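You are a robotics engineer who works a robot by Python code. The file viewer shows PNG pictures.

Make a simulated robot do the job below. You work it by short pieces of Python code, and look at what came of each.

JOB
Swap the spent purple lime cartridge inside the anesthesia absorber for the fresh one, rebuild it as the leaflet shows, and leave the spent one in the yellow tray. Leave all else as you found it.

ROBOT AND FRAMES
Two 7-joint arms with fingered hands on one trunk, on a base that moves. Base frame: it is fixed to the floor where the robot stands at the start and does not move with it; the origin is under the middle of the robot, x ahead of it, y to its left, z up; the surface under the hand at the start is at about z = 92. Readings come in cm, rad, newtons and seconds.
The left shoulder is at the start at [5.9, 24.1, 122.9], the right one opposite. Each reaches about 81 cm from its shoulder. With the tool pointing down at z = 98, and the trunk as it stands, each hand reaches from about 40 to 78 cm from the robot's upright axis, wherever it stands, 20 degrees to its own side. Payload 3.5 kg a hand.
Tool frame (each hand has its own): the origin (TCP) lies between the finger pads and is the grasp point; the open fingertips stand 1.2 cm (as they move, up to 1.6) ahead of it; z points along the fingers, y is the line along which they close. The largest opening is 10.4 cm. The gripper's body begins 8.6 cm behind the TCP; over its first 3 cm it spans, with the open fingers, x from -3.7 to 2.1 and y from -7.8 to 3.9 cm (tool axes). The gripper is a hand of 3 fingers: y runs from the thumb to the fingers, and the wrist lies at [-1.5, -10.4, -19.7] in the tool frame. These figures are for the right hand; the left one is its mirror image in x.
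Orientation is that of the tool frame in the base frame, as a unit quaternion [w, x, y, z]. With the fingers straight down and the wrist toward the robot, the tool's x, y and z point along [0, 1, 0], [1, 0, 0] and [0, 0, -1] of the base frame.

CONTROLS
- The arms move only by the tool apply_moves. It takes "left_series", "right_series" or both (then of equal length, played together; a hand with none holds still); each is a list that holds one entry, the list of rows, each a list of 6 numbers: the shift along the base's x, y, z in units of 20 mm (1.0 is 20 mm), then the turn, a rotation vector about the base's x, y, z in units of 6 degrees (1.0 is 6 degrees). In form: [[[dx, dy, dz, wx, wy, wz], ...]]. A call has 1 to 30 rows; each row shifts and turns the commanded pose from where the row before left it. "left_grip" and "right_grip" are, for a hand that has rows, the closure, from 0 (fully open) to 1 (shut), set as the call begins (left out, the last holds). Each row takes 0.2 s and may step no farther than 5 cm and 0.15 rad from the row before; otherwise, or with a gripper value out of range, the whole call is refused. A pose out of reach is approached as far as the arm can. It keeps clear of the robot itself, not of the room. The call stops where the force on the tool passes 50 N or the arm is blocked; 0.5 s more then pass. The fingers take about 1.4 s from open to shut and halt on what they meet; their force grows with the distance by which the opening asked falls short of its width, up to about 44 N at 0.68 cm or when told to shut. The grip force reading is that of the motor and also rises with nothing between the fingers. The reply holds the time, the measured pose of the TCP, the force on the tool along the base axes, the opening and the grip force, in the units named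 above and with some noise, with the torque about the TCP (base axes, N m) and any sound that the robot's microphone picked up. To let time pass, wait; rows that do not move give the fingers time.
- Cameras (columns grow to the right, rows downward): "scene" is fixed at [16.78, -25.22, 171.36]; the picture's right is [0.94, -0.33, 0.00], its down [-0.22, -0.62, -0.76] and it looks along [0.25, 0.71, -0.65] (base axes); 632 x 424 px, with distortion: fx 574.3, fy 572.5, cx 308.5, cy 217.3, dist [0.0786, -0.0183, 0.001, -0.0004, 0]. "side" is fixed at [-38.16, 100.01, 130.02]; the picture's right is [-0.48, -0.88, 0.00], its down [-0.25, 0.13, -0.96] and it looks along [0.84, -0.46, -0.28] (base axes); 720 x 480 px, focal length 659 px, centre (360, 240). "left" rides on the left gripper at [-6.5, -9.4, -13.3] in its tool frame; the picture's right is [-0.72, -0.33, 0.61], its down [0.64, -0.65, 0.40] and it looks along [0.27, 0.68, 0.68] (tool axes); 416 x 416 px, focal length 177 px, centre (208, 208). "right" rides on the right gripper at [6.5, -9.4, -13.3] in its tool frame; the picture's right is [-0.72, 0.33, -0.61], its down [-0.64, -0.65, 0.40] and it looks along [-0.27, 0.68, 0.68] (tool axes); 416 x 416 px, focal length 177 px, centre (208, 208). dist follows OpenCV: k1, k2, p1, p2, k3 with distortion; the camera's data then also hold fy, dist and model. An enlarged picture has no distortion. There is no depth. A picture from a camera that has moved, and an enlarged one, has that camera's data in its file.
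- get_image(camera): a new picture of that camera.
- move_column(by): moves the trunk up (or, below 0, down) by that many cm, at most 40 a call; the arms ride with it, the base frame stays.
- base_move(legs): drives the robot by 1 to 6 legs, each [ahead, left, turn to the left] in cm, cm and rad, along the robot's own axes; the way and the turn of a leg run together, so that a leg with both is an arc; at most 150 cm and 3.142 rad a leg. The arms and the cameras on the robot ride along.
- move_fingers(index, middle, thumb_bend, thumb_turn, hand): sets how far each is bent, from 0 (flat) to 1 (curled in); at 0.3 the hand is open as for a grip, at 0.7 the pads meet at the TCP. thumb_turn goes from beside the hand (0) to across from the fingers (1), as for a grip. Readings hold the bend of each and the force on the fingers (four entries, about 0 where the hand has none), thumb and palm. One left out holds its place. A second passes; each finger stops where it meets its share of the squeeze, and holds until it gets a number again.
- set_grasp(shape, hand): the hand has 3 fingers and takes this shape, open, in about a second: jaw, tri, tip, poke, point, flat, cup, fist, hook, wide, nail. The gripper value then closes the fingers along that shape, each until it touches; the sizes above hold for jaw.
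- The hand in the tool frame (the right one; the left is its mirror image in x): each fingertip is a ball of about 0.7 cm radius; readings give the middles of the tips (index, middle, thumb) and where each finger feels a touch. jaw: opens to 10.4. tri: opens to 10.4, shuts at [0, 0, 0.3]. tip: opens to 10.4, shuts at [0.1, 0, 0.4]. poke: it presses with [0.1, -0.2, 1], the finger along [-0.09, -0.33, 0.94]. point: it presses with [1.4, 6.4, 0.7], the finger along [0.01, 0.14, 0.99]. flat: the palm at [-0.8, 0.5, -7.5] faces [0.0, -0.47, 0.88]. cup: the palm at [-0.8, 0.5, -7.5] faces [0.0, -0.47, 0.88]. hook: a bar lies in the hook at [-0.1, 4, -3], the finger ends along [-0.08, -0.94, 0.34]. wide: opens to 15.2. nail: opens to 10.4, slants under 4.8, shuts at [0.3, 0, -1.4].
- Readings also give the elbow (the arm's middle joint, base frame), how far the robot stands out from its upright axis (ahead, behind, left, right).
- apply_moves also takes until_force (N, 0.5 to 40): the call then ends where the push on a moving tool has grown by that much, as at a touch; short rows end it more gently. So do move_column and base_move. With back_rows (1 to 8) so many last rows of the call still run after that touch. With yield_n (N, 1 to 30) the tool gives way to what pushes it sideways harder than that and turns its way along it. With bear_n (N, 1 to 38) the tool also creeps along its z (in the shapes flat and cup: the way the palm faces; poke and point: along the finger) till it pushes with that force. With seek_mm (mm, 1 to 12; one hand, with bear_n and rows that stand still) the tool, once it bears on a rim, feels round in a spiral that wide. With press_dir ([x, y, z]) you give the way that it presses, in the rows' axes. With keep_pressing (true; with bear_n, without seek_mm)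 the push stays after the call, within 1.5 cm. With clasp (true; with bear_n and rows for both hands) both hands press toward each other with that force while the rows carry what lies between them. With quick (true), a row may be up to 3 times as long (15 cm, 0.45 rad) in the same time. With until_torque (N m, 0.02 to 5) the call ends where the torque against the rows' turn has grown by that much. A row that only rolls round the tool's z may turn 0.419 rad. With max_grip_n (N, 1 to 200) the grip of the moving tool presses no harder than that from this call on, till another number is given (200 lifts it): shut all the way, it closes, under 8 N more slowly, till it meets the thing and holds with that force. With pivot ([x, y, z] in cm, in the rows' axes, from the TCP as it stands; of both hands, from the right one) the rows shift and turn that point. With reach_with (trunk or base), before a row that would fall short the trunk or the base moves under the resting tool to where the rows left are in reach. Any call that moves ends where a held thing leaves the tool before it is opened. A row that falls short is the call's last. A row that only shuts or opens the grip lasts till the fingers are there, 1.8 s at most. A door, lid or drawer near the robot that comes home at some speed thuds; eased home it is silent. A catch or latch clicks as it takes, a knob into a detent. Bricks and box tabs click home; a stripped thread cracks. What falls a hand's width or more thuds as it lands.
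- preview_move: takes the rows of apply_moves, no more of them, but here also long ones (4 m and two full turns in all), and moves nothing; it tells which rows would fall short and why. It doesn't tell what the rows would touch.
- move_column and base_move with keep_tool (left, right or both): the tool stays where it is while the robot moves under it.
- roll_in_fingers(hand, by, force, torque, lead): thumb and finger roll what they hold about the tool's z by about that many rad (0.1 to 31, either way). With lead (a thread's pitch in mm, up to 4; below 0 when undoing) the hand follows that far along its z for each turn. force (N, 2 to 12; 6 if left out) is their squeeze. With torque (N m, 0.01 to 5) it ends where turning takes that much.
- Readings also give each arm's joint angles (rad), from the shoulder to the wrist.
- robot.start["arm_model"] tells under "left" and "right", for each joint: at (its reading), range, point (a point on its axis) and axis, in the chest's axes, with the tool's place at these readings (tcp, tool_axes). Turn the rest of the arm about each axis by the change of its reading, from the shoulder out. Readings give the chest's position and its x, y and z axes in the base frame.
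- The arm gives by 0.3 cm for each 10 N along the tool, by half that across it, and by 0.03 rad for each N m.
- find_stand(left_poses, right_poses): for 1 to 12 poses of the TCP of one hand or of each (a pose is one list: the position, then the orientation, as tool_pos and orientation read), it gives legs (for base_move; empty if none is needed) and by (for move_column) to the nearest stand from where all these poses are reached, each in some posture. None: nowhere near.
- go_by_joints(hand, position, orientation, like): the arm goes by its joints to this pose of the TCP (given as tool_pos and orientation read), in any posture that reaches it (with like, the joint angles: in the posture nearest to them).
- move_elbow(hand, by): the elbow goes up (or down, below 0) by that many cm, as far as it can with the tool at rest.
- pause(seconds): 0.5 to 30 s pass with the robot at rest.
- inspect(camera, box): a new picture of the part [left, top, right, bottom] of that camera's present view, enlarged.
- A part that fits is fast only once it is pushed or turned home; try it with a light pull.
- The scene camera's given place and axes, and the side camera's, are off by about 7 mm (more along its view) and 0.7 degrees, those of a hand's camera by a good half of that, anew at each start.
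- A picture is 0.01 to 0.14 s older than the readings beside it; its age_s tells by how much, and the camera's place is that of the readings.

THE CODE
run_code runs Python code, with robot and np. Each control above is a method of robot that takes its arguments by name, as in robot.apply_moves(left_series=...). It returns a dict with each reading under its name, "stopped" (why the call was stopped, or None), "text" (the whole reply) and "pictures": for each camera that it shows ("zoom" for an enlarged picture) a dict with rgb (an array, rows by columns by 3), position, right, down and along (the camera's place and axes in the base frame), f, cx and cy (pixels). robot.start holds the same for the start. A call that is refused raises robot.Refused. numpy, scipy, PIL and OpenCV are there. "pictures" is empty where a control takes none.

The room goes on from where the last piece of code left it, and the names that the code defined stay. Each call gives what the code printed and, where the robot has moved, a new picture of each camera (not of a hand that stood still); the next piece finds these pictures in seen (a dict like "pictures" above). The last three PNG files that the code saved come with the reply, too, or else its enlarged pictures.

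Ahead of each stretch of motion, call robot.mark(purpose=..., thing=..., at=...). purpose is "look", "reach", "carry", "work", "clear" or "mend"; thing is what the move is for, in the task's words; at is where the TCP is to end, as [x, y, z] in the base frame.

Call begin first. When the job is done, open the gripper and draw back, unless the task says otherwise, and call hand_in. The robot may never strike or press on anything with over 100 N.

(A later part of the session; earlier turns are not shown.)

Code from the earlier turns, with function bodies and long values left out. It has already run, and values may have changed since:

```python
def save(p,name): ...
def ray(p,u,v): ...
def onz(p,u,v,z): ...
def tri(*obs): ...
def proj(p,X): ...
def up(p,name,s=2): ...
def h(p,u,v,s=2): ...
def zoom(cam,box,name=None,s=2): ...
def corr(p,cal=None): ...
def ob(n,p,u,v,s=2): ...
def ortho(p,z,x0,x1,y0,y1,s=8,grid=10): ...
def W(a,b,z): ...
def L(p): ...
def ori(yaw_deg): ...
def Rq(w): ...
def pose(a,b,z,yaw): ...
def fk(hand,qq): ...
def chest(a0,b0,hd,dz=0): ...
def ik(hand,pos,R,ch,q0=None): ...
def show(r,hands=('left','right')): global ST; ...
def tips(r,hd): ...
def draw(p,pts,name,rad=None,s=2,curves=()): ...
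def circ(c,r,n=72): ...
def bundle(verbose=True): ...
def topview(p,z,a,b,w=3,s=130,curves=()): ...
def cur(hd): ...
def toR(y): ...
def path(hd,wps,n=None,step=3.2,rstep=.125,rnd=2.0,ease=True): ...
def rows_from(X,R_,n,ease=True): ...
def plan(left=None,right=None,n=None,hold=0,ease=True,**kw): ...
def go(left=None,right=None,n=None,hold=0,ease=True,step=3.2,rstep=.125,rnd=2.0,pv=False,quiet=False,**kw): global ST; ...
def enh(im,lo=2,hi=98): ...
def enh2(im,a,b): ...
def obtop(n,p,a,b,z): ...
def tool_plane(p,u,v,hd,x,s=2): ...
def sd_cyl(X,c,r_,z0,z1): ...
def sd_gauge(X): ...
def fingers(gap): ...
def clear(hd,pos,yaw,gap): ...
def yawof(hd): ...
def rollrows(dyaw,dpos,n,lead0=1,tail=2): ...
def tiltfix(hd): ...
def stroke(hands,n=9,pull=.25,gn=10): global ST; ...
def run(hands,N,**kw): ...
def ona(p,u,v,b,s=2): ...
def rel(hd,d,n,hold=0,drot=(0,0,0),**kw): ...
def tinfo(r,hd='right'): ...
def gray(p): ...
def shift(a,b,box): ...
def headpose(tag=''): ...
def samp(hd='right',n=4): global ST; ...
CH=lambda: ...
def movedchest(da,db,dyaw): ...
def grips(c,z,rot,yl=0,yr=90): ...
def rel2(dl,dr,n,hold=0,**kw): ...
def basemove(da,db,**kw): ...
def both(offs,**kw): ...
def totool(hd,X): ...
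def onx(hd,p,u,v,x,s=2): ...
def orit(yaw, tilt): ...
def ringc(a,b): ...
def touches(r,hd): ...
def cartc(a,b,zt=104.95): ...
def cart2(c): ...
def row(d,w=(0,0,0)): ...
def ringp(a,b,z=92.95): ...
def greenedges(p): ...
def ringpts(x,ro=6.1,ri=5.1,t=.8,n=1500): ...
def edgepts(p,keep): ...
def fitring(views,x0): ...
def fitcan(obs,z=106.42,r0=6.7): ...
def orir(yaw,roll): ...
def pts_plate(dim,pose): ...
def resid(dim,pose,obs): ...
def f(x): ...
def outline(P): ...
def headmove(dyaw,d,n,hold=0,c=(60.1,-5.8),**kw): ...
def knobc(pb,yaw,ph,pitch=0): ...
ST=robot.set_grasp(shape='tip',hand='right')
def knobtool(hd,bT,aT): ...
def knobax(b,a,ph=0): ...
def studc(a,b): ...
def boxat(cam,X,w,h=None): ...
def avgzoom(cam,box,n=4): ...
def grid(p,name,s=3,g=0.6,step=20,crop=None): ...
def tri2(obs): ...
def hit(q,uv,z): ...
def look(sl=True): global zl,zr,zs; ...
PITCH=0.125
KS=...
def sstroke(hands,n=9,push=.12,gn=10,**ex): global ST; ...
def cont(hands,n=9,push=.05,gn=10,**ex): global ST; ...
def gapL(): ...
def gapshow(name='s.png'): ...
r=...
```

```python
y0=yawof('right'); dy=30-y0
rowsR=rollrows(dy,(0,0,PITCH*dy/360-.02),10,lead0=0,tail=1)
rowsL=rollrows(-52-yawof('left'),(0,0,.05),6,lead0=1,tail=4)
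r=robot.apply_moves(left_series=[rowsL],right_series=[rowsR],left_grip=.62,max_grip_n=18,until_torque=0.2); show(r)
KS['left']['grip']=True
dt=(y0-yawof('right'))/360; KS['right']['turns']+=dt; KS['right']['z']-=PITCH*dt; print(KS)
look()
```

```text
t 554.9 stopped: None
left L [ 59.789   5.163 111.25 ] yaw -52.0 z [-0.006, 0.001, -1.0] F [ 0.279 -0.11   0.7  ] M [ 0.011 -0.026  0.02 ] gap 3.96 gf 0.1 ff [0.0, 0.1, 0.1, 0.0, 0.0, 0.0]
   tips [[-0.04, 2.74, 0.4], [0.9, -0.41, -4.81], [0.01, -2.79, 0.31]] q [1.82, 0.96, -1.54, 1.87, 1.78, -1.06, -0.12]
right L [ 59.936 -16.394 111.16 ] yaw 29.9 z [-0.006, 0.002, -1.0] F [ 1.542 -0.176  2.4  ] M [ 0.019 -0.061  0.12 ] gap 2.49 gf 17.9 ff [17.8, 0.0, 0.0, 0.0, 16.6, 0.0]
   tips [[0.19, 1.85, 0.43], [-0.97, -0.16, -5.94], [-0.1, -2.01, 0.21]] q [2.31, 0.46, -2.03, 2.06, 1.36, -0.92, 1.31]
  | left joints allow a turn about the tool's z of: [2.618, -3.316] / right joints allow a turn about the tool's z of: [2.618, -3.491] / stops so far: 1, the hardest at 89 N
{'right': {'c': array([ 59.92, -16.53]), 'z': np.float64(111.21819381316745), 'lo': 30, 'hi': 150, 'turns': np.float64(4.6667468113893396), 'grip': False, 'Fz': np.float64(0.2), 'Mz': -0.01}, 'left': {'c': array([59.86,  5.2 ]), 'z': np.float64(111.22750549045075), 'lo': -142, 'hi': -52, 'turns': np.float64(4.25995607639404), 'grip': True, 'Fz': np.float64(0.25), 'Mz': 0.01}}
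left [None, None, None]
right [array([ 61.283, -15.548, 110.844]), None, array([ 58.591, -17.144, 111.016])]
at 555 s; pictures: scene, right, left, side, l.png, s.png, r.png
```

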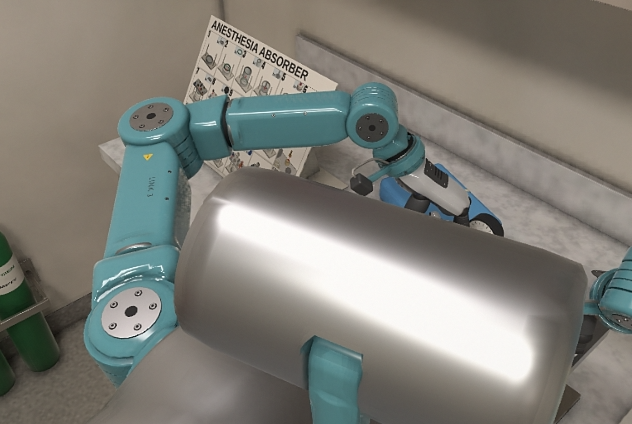

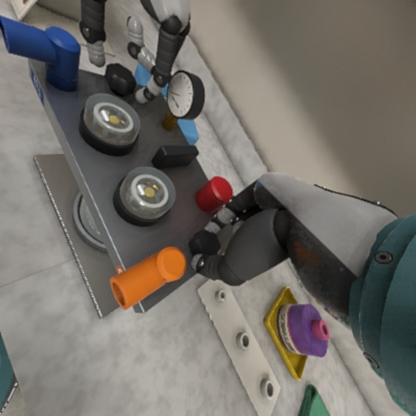

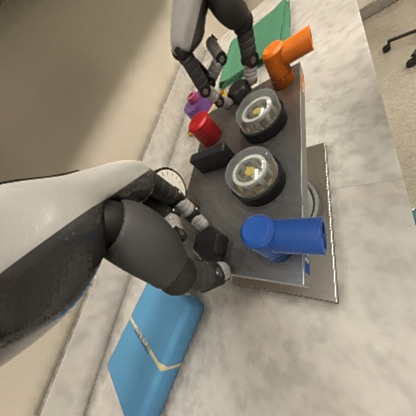

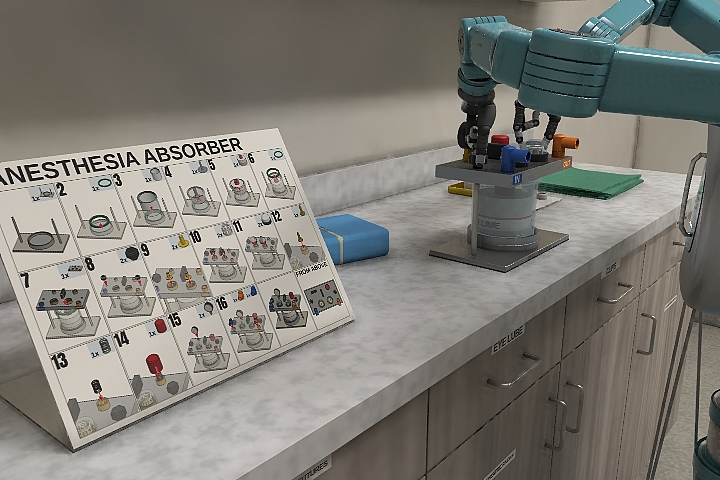

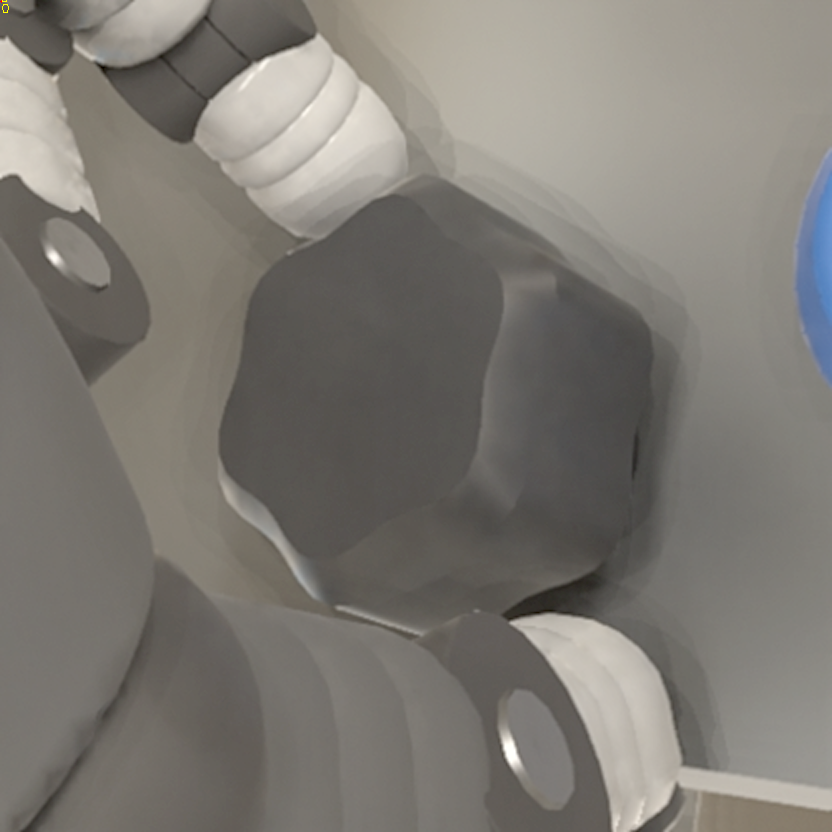

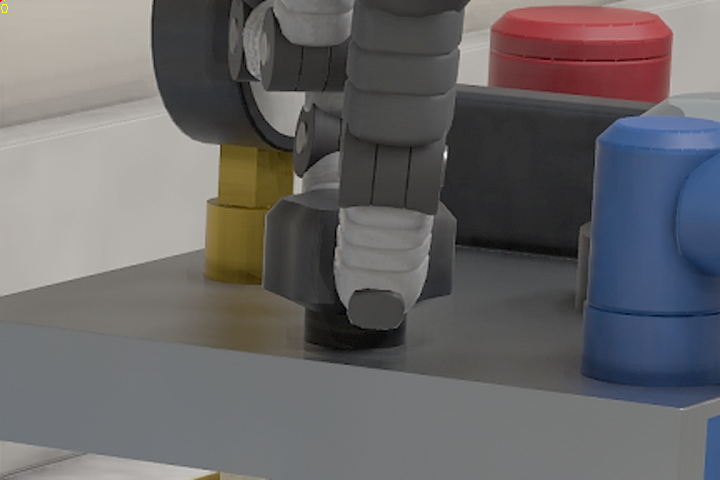

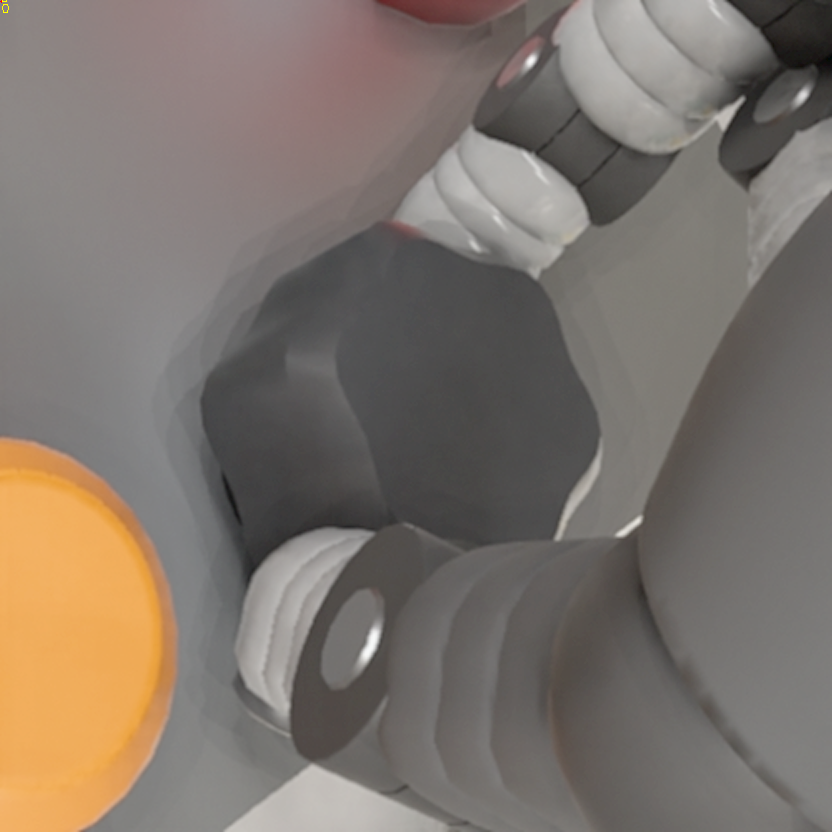

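```python
k=KS['left']; p=L(ST['left_tool_pos']); y0=yawof('left'); d=np.array([*k['c'],k['z']])-p
dy=-142-y0
rowsL=rollrows(dy,(0,0,PITCH*dy/360-.03),10,lead0=2,tail=1); rowsL[0]=[float(x) for x in np.concatenate([W(*d)*.7/2,tiltfix('left')*.6])]
rowsR=rollrows(120-yawof('right'),(0,0,.05),6,lead0=1,tail=6)
r=robot.apply_moves(left_series=[rowsL],right_series=[rowsR],left_grip=1,right_grip=.62,max_grip_n=20,until_torque=0.22); show(r)
dt=(y0-yawof('left'))/360; k['turns']+=dt; k['z']-=PITCH*dt; print(KS)
look()
```

```text
t 557.9 stopped: None
left L [ 59.851   5.182 111.21 ] yaw -141.7 z [-0.004, 0.001, -1.0] F [ 2.942 -1.263  0.6  ] M [-0.017 -0.015  0.07 ] gap 2.5 gf 20.8 ff [18.9, 0.0, 0.0, 0.0, 18.9, 0.1]
   tips [[-0.02, 1.97, 0.43], [0.89, -0.18, -5.88], [-0.09, -2.0, 0.3]] q [1.69, 0.46, -1.38, 1.08, 2.14, -1.96, -1.78]
right L [ 59.9   -16.433 111.11 ] yaw 119.7 z [-0.001, -0.014, -1.0] F [ 0.635 -0.572  0.5  ] M [0.013 0.006 0.   ] gap 3.96 gf 0.0 ff [0.1, 0.1, 0.0, 0.0, 0.1, 0.0]
   tips [[0.08, 2.74, 0.44], [-0.84, -0.38, -4.69], [0.04, -2.74, 0.33]] q [1.82, 0.46, -1.6, 1.45, 2.24, -1.29, -1.03]
  | left joints allow a turn about the tool's z of: [1.047, -4.887] / right joints allow a turn about the tool's z of: [4.189, -1.92] / stops so far: 1, the hardest at 89 N
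{'right': {'c': array([ 59.92, -16.53]), 'z': np.float64(111.21819381316745), 'lo': 30, 'hi': 150, 'turns': np.float64(4.6667468113893396), 'grip': False, 'Fz': np.float64(0.2), 'Mz': -0.01}, 'left': {'c': array([59.86,  5.2 ]), 'z': np.float64(111.19633956749223), 'lo': -142, 'hi': -52, 'turns': np.float64(4.509283460062203), 'grip': True, 'Fz': np.float64(0.25), 'Mz': 0.01}}
left [array([ 58.562,   4.295, 110.815]), None, array([ 61.013,   6.113, 110.956])]
right [None, None, None]
at 558 s; pictures: scene, right, left, side, l.png, s.png, r.png
```

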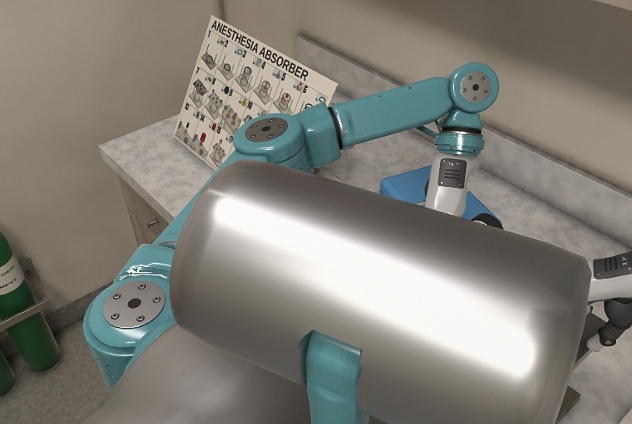

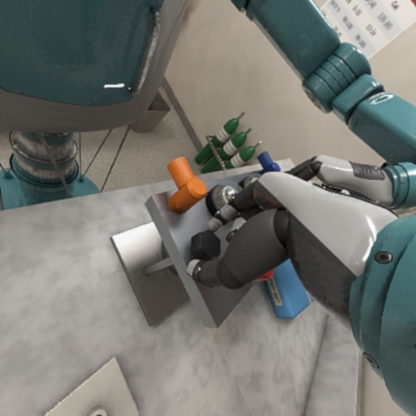

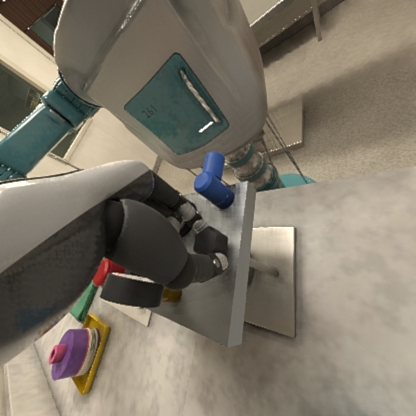

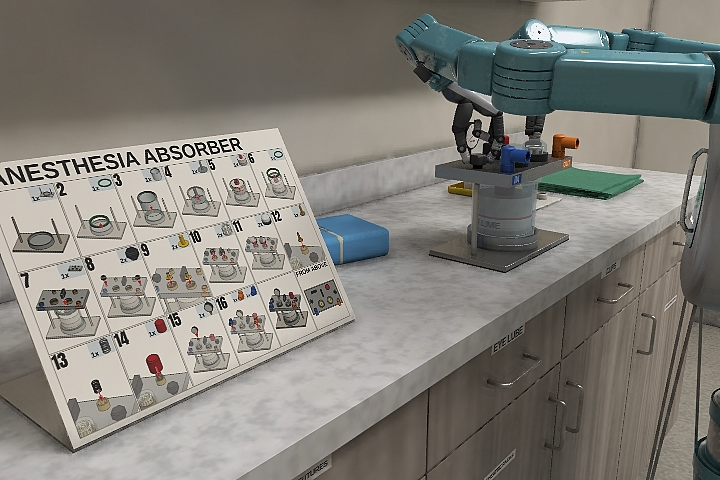

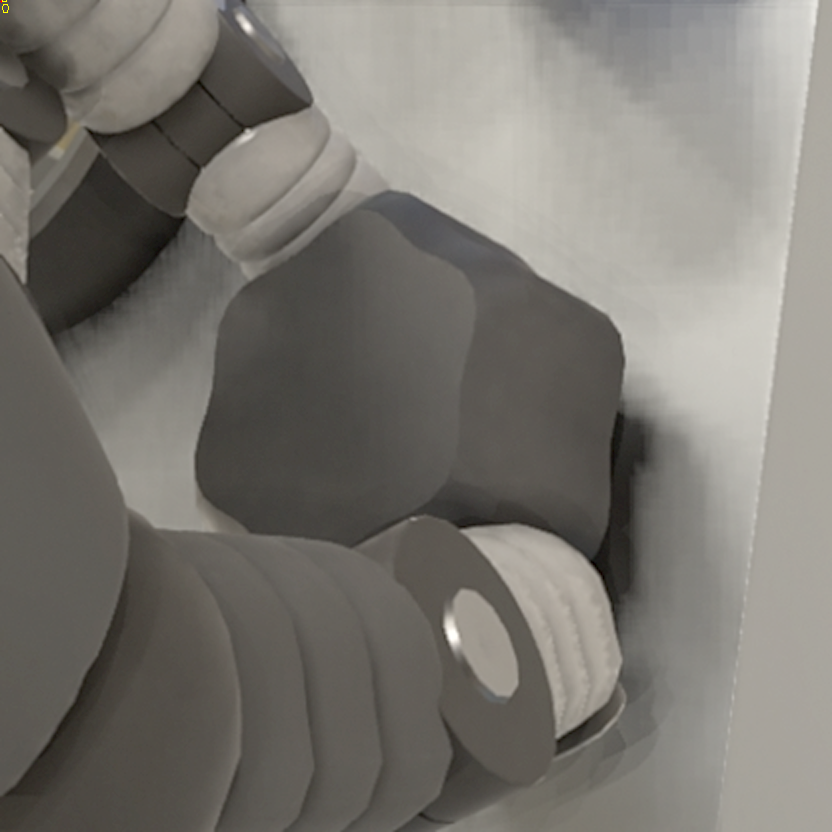

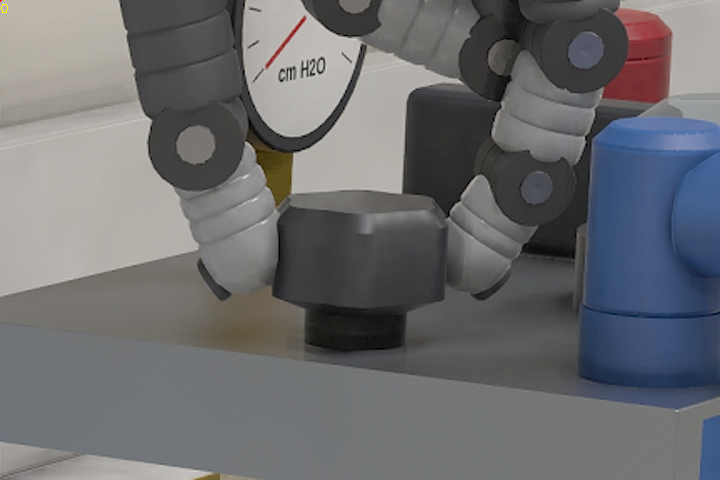

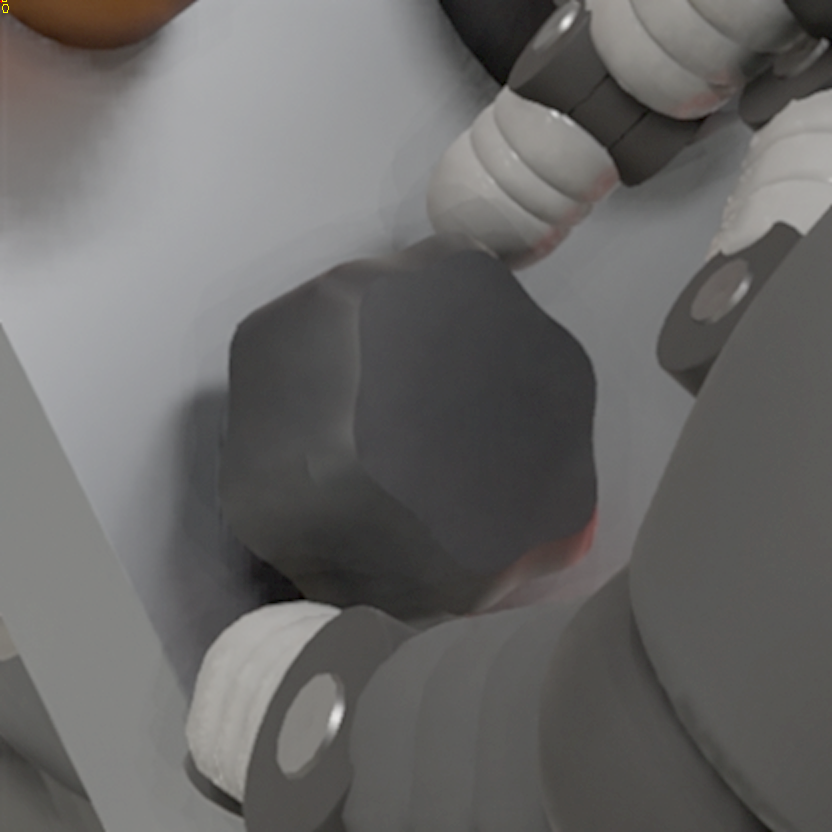

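```python
k=KS['right']; p=L(ST['right_tool_pos']); y0=yawof('right'); d=np.array([59.9,-16.45,111.2])-p
dy=30-y0
rowsR=rollrows(dy,(0,0,-.03),15,lead0=3,tail=2); rowsR[0]=[float(x) for x in np.concatenate([W(*d)*.7/2,tiltfix('right')*.6])]
rowsL=rollrows(-52-yawof('left'),(0,0,.03),6,lead0=1,tail=13)
r=robot.apply_moves(left_series=[rowsL],right_series=[rowsR],left_grip=.62,right_grip=1,max_grip_n=26,until_torque=0.25); show(r)
dt=(y0-yawof('right'))/360; k['turns']+=dt; print(dt*360)
look()
```

```text
t 562.4 stopped: None
left L [ 59.847   5.227 111.21 ] yaw -52.4 z [-0.002, -0.002, -1.0] F [ 0.489 -0.944 -0.2  ] M [-0.037  0.015 -0.03 ] gap 4.17 gf 0.1 ff [0.0, 0.0, 0.0, 0.0, 0.1, 0.0]
   tips [[-0.04, 2.7, 0.4], [0.98, -0.37, -4.87], [-0.04, -2.76, 0.26]] q [1.8, 0.96, -1.53, 1.87, 1.77, -1.05, -0.13]
right L [ 59.897 -16.303 111.2  ] yaw 31.1 z [-0.006, 0.005, -1.0] F [-1.688  5.821 -2.2  ] M [0.02  0.024 0.27 ] gap 2.31 gf 26.2 ff [26.7, 0.1, 0.0, 0.0, 22.0, 0.0]
   tips [[0.28, 1.86, 0.42], [-0.87, -0.25, -5.94], [0.26, -2.0, 0.27]] q [2.27, 0.47, -2.02, 2.07, 1.34, -0.93, 1.3]
  | left joints allow a turn about the tool's z of: [2.618, -3.316] / right joints allow a turn about the tool's z of: [2.618, -3.491] / stops so far: 1, the hardest at 89 N
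88.63467198479512
left [None, None, None]
right [array([ 61.151, -15.461, 110.787]), None, array([ 58.475, -16.948, 110.905])]
at 562 s; pictures: scene, right, left, side, l.png, s.png, r.png
```

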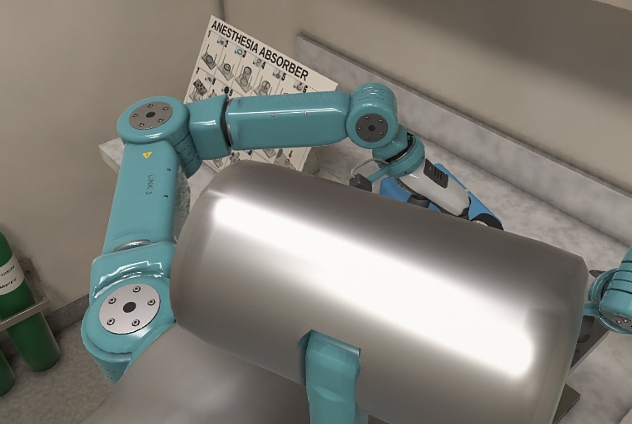

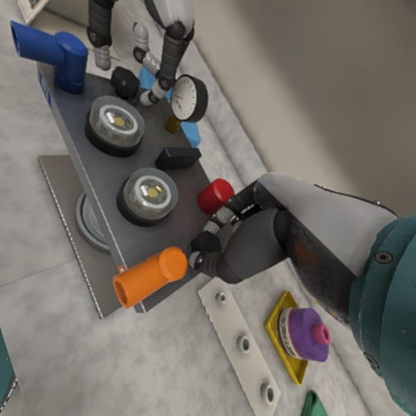

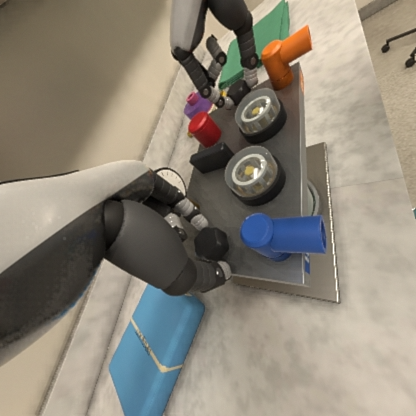

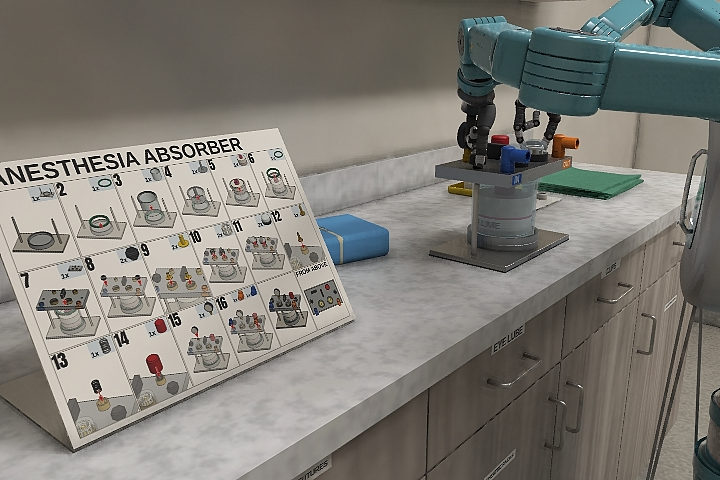

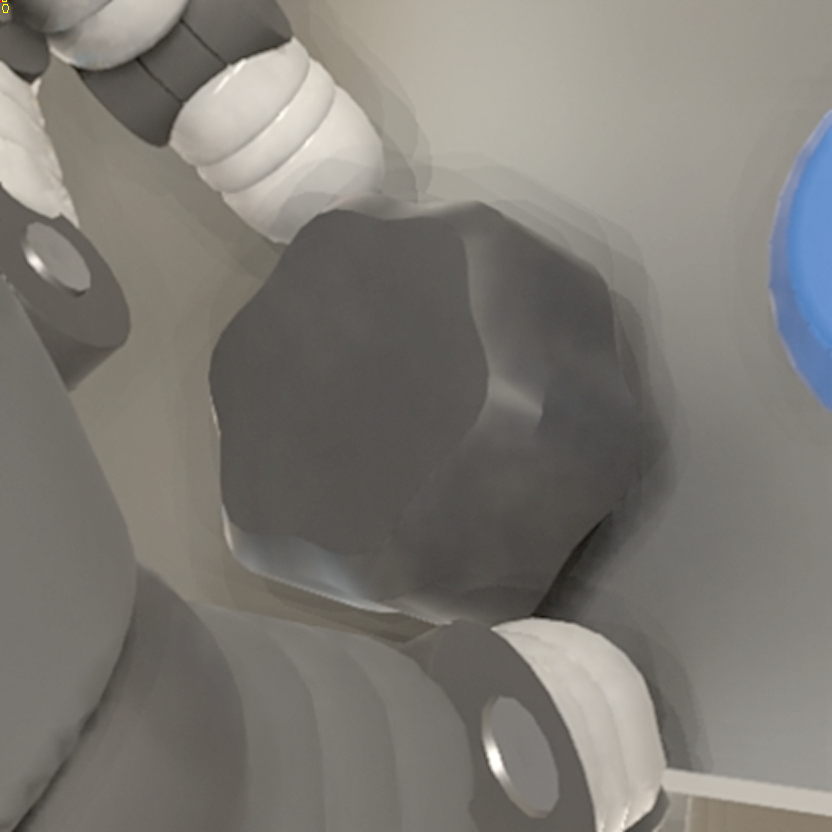

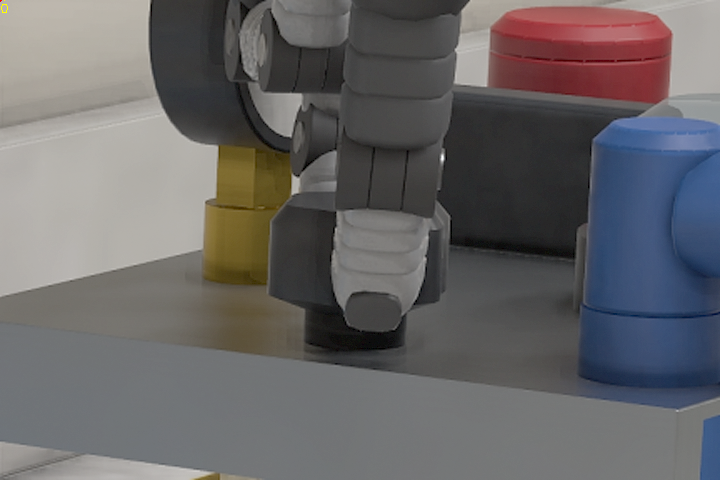

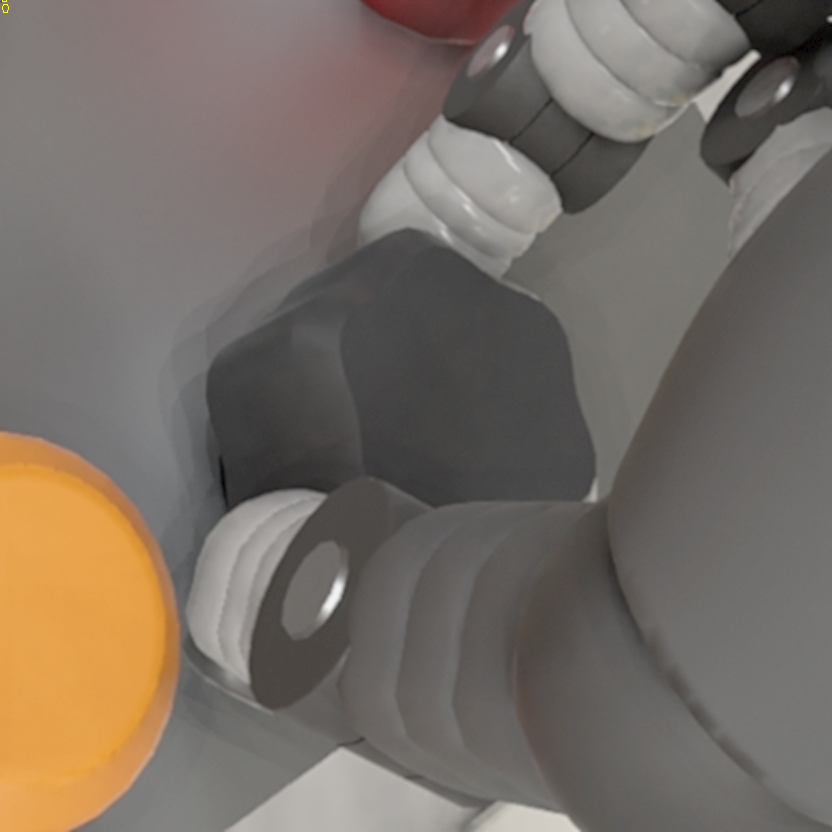

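```python
def snap(cam,X,w=68): return avgzoom(cam,boxat(cam,X,w),2)
ims=[]
k=KS['left']; p=L(ST['left_tool_pos']); d=np.array([59.85,5.2,111.2])-p
for i in range(4):
    rows=rollrows(-22.4,(0,0,-.005),4,lead0=3 if i==0 else 0,tail=1)
    if i==0: rows[0]=[float(x) for x in np.concatenate([W(*d)*.7/2,tiltfix('left')*.6])]
    r=robot.apply_moves(left_series=[rows],left_grip=1,max_grip_n=26,until_torque=0.25); show(r,['left'])
    ims.append(snap('left',W(59.87,5.2,111.0))['rgb'])
    if r['stopped'] or r['left_moment'][2]>0.22: break
save((255*(np.hstack(ims)/255.)**.6).astype(np.uint8),'l.png')
gapshow('s.png')
```

```text
t 564.2 stopped: None
left L [ 59.845   5.195 111.12 ] yaw -74.7 z [-0.0, -0.006, -1.0] F [1.34  2.589 0.3  ] M [-0.002 -0.032  0.13 ] gap 2.45 gf 26.0 ff [24.0, 0.0, 0.0, 0.0, 25.1, 0.0]
   tips [[0.01, 1.98, 0.42], [0.93, -0.25, -5.63], [-0.32, -1.94, 0.26]] q [1.71, 0.88, -1.45, 1.67, 2.01, -1.2, -0.67]
  | left joints allow a turn about the tool's z of: [2.269, -3.84] / stops so far: 1, the hardest at 89 N
t 565.4 stopped: None
left L [ 59.865   5.166 111.12 ] yaw -96.9 z [0.003, -0.005, -1.0] F [ 0.15   2.842 -0.9  ] M [0.013 0.006 0.17 ] gap 2.37 gf 25.4 ff [23.5, 0.1, 0.1, 0.1, 25.4, 0.1]
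   tips [[0.01, 1.98, 0.42], [0.86, -0.31, -5.88], [-0.27, -1.96, 0.28]] q [1.67, 0.75, -1.39, 1.46, 2.13, -1.45, -1.09]
  | left joints allow a turn about the tool's z of: [1.92, -4.189] / stops so far: 1, the hardest at 89 N
t 566.5 stopped: None
left L [ 59.793   5.173 111.14 ] yaw -119.0 z [-0.002, -0.008, -1.0] F [0.997 0.897 0.4  ] M [0.022 0.002 0.21 ] gap 2.37 gf 26.3 ff [23.5, 0.0, 0.1, 0.0, 24.2, 0.0]
   tips [[0.01, 1.98, 0.42], [0.86, -0.31, -5.88], [-0.11, -1.97, 0.38]] q [1.68, 0.61, -1.4, 1.26, 2.18, -1.7, -1.44]
  | left joints allow a turn about the tool's z of: [1.571, -4.538] / stops so far: 1, the hardest at 89 N
t 567.7 stopped: None
left L [ 59.802   5.169 111.14 ] yaw -141.4 z [0.003, -0.002, -1.0] F [1.167 0.509 0.1  ] M [-0.028  0.011  0.22 ] gap 2.37 gf 26.4 ff [23.7, 0.1, 0.1, 0.0, 24.7, 0.0]
   tips [[0.01, 1.98, 0.42], [0.86, -0.31, -5.88], [-0.11, -1.97, 0.38]] q [1.69, 0.46, -1.39, 1.09, 2.14, -1.95, -1.78]
  | left joints allow a turn about the tool's z of: [1.047, -4.887] / stops so far: 1, the hardest at 89 N
at 568 s; pictures: scene, left, side, l.png, s.png
```

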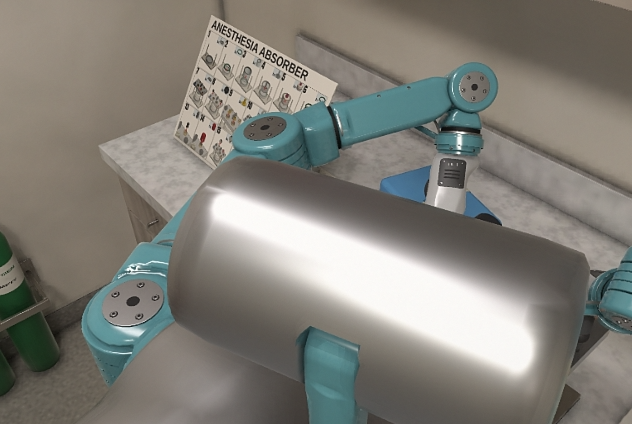

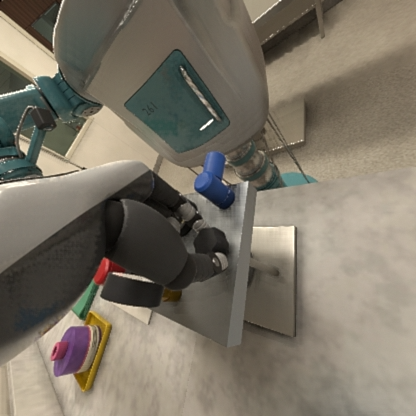

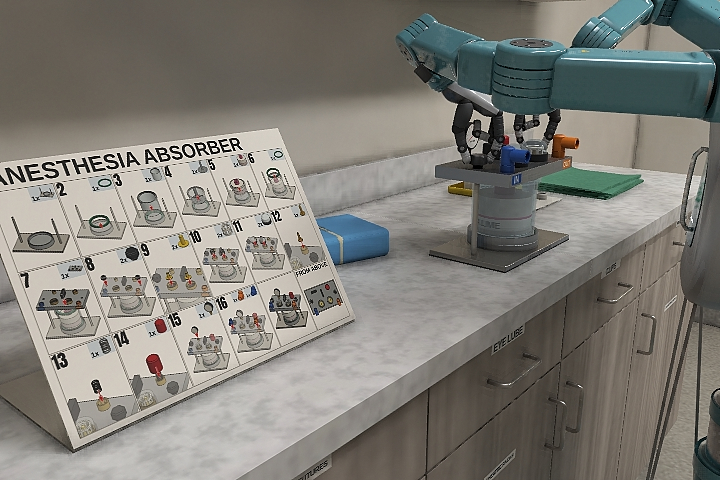

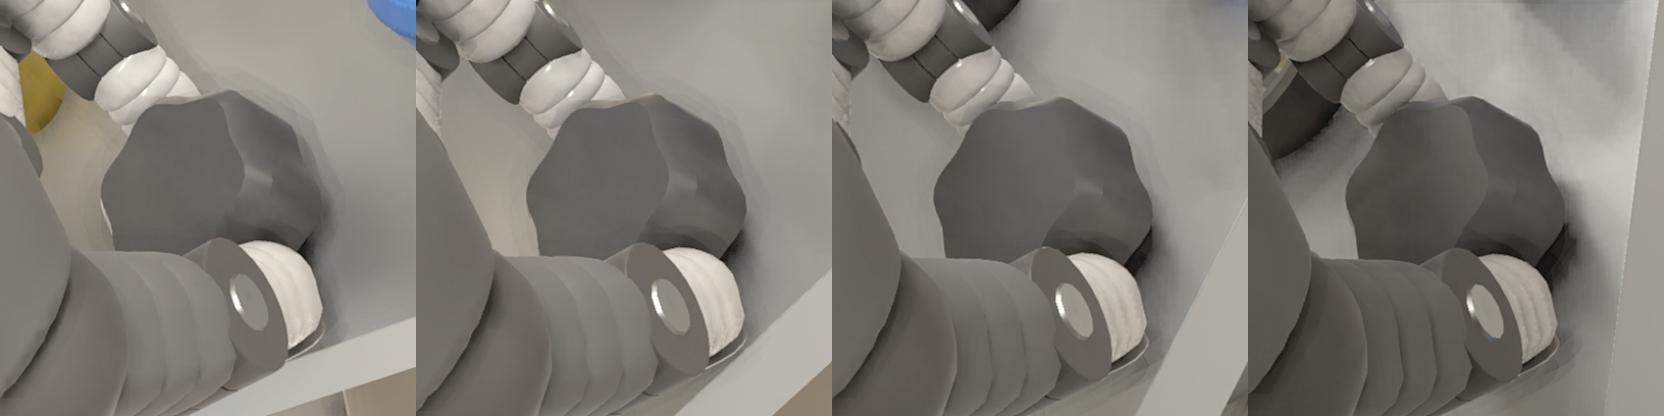

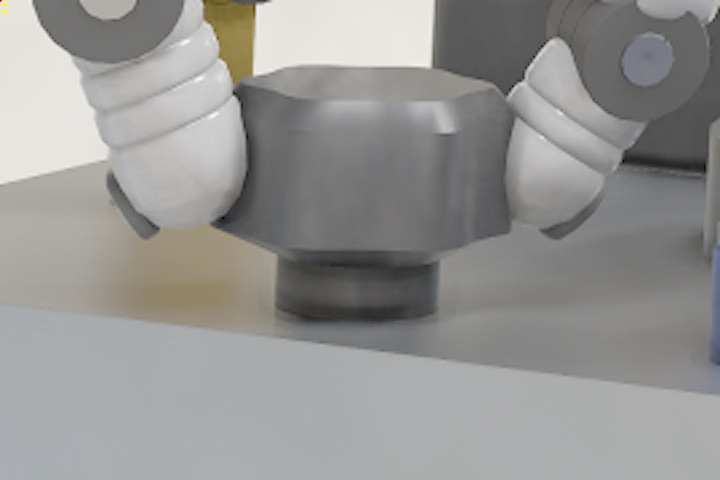

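```python
pL,RL=cur('left'); pR,RR=cur('right')
robot.mark(purpose='clear',thing='the rebuilt absorber',at=[float(x) for x in W(47,-32,123)])
wl=[(pL[0],pL[1],117.5,-141),(57,9,122,-125),(47,20,123,-75)]
wr=[(pR[0],pR[1],117.5,31),(57,-21,122,35),(47,-32,123,45)]
s=plan(wl,wr,None,0,True,step=3.2,rstep=.125,rnd=2.0)
for kk in s: s[kk][0]=[[0.]*6]*2+s[kk][0]
print(robot.preview_move(**s)['text'])
for hd,p0 in (('left',pL),('right',pR)):
    print(hd,np.round([L(W(*p0)+2*c) for c in np.cumsum(np.array(s[hd+'_series'][0])[:,:3],0)],1).tolist())
```

```text
every row is in reach
left fingertips at the last pose, as now bent (base frame): [[37.8, 34.2, 122.6], [37.2, 36.6, 128.9], [35.3, 37.4, 122.7]]
right fingertips at the last pose, as now bent (base frame): [[56.0, -10.9, 122.6], [56.2, -13.3, 129.0], [54.4, -14.5, 122.8]]
left [[59.8, 5.2, 111.1], [59.8, 5.2, 111.1], [59.8, 5.2, 112.5], [59.8, 5.2, 115.2], [59.4, 5.7, 117.9], [58.3, 7.2, 119.9], [57.1, 8.9, 121.6], [55.7, 10.4, 122.1], [54.3, 11.9, 122.3], [52.9, 13.5, 122.4], [51.6, 15.0, 122.5], [50.2, 16.5, 122.7], [48.8, 18.0, 122.8], [47.6, 19.3, 122.9], [47.0, 20.0, 123.0]]
right [[59.9, -16.3, 111.2], [59.9, -16.3, 111.2], [59.9, -16.3, 112.3], [59.9, -16.3, 114.4], [59.8, -16.5, 116.7], [59.2, -17.5, 118.6], [58.2, -19.1, 120.2], [57.1, -20.7, 121.5], [55.7, -22.5, 122.1], [54.0, -24.3, 122.3], [52.4, -26.1, 122.5], [50.8, -27.9, 122.6], [49.1, -29.7, 122.8], [47.7, -31.2, 122.9], [47.0, -32.0, 123.0]]
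at 568 s; pictures: scene, side
```

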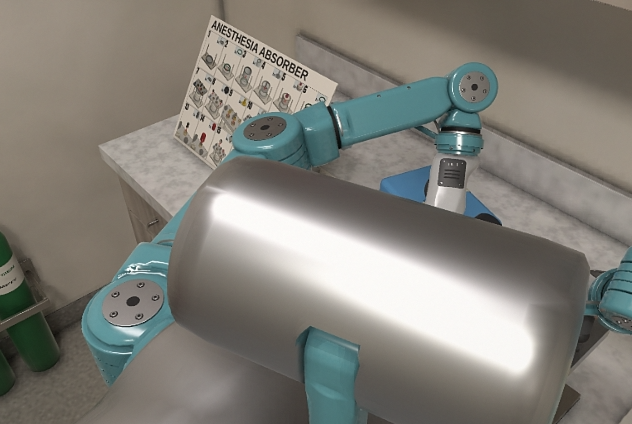

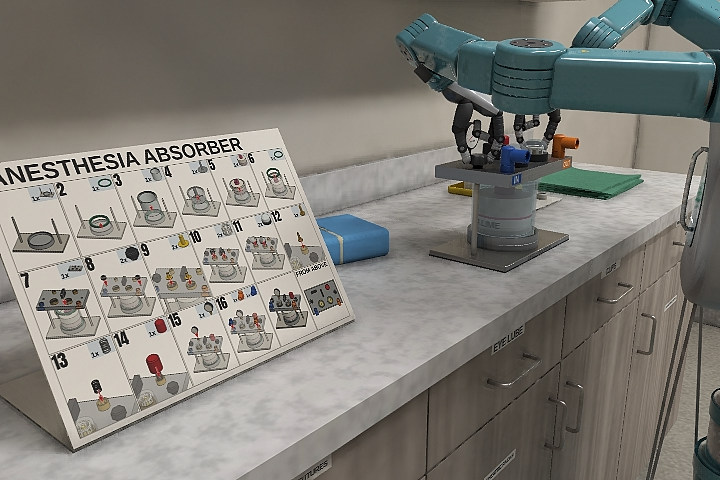

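```python
p=avgzoom('side',[70,230,190,330],4); up(p,'l.png',2)
p=avgzoom('side',[240,230,360,340],4); up(p,'s.png',2)
```

```text
at 568 s; pictures: l.png, s.png
```

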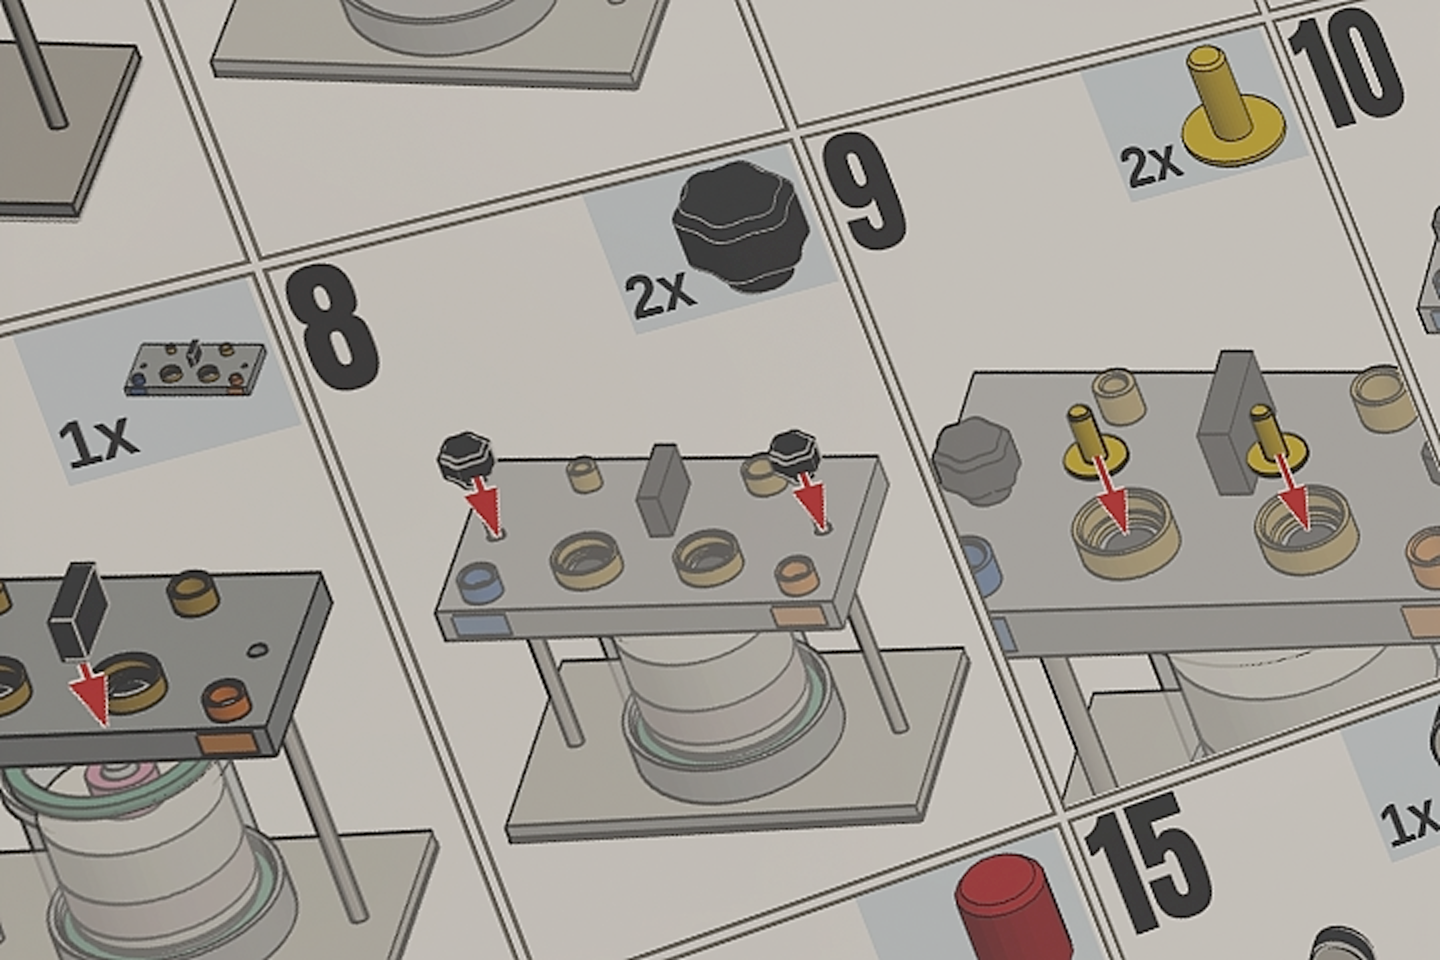

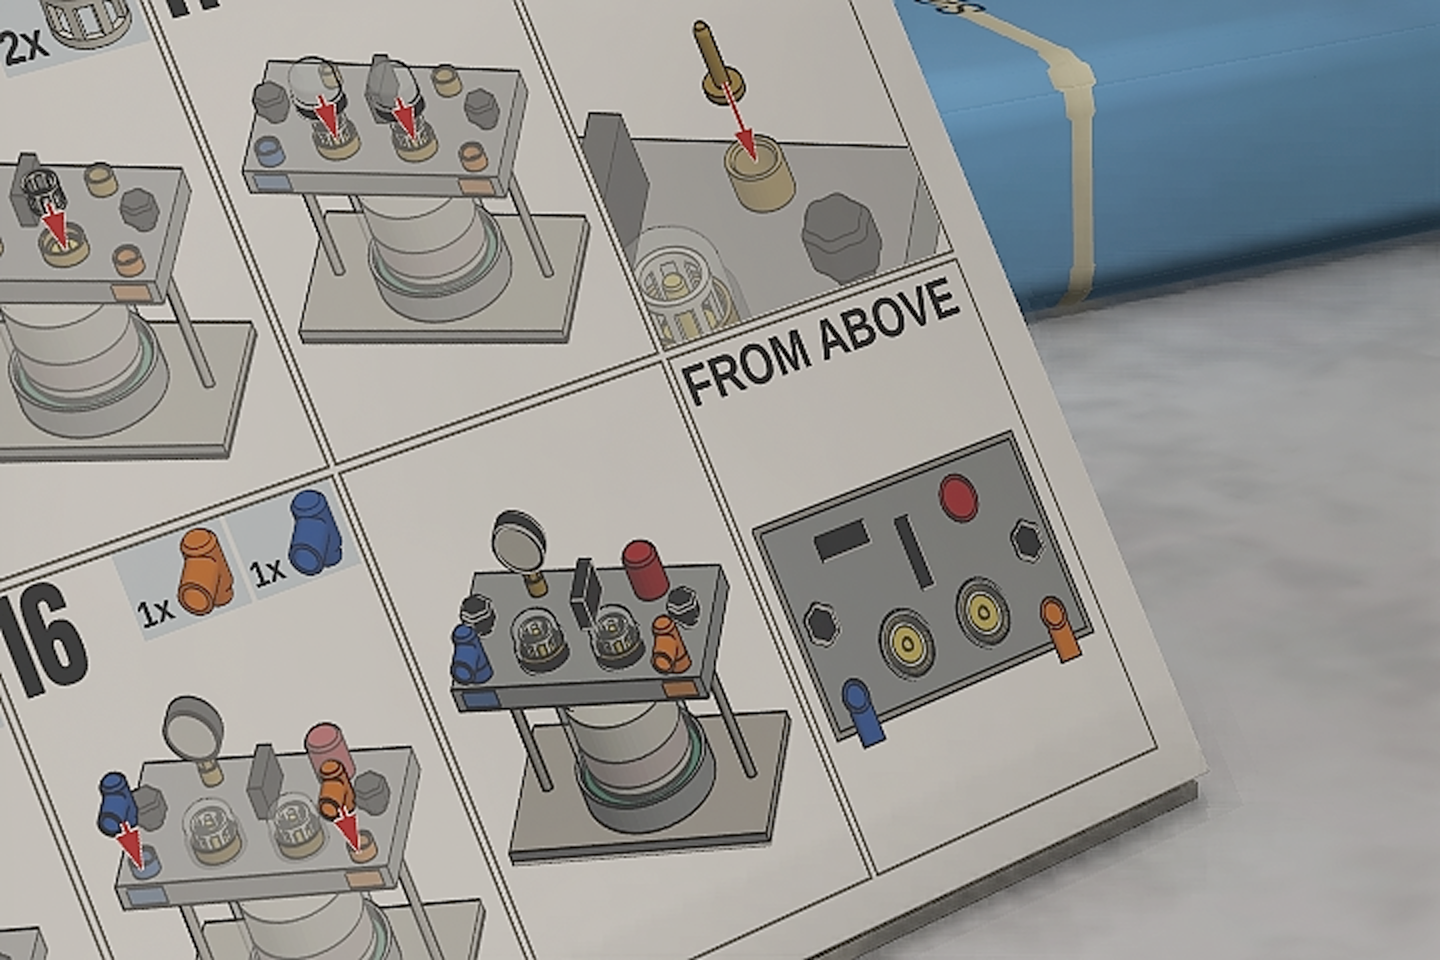

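```python
r=robot.apply_moves(**s,left_grip=.6,right_grip=.6); show(r)
p=avgzoom('side',[420,105,600,285],4); up(p,'s.png',2)
```

```text
t 572.9 stopped: None
left L [ 47.018  19.829 122.96 ] yaw -75.3 z [-0.004, 0.0, -1.0] F [0.259 0.113 0.   ] M [ 0.002 -0.022  0.   ] gap 4.24 gf 0.0 ff [0.0, 0.0, 0.0, 0.0, 0.0, 0.1]
   tips [[0.08, 2.78, 0.41], [0.89, -0.42, -4.69], [-0.06, -2.84, 0.33]] q [2.04, 1.34, -1.4, 1.76, 2.29, -1.65, -0.79]
right L [ 46.893 -32.091 123.03 ] yaw 44.2 z [0.002, -0.011, -1.0] F [0.519 0.226 0.2  ] M [ 0.039  0.017 -0.01 ] gap 4.29 gf 0.0 ff [0.0, 0.1, 0.0, 0.0, 0.0, 0.0]
   tips [[0.11, 2.84, 0.38], [-0.87, -0.38, -4.66], [0.07, -2.91, 0.3]] q [2.64, 1.19, -1.76, 2.44, 1.96, -1.24, 0.66]
  | left joints allow a turn about the tool's z of: [1.571, -3.84] / right joints allow a turn about the tool's z of: [2.967, -3.665] / stops so far: 1, the hardest at 89 N
at 573 s; pictures: scene, right, left, side, s.png
```

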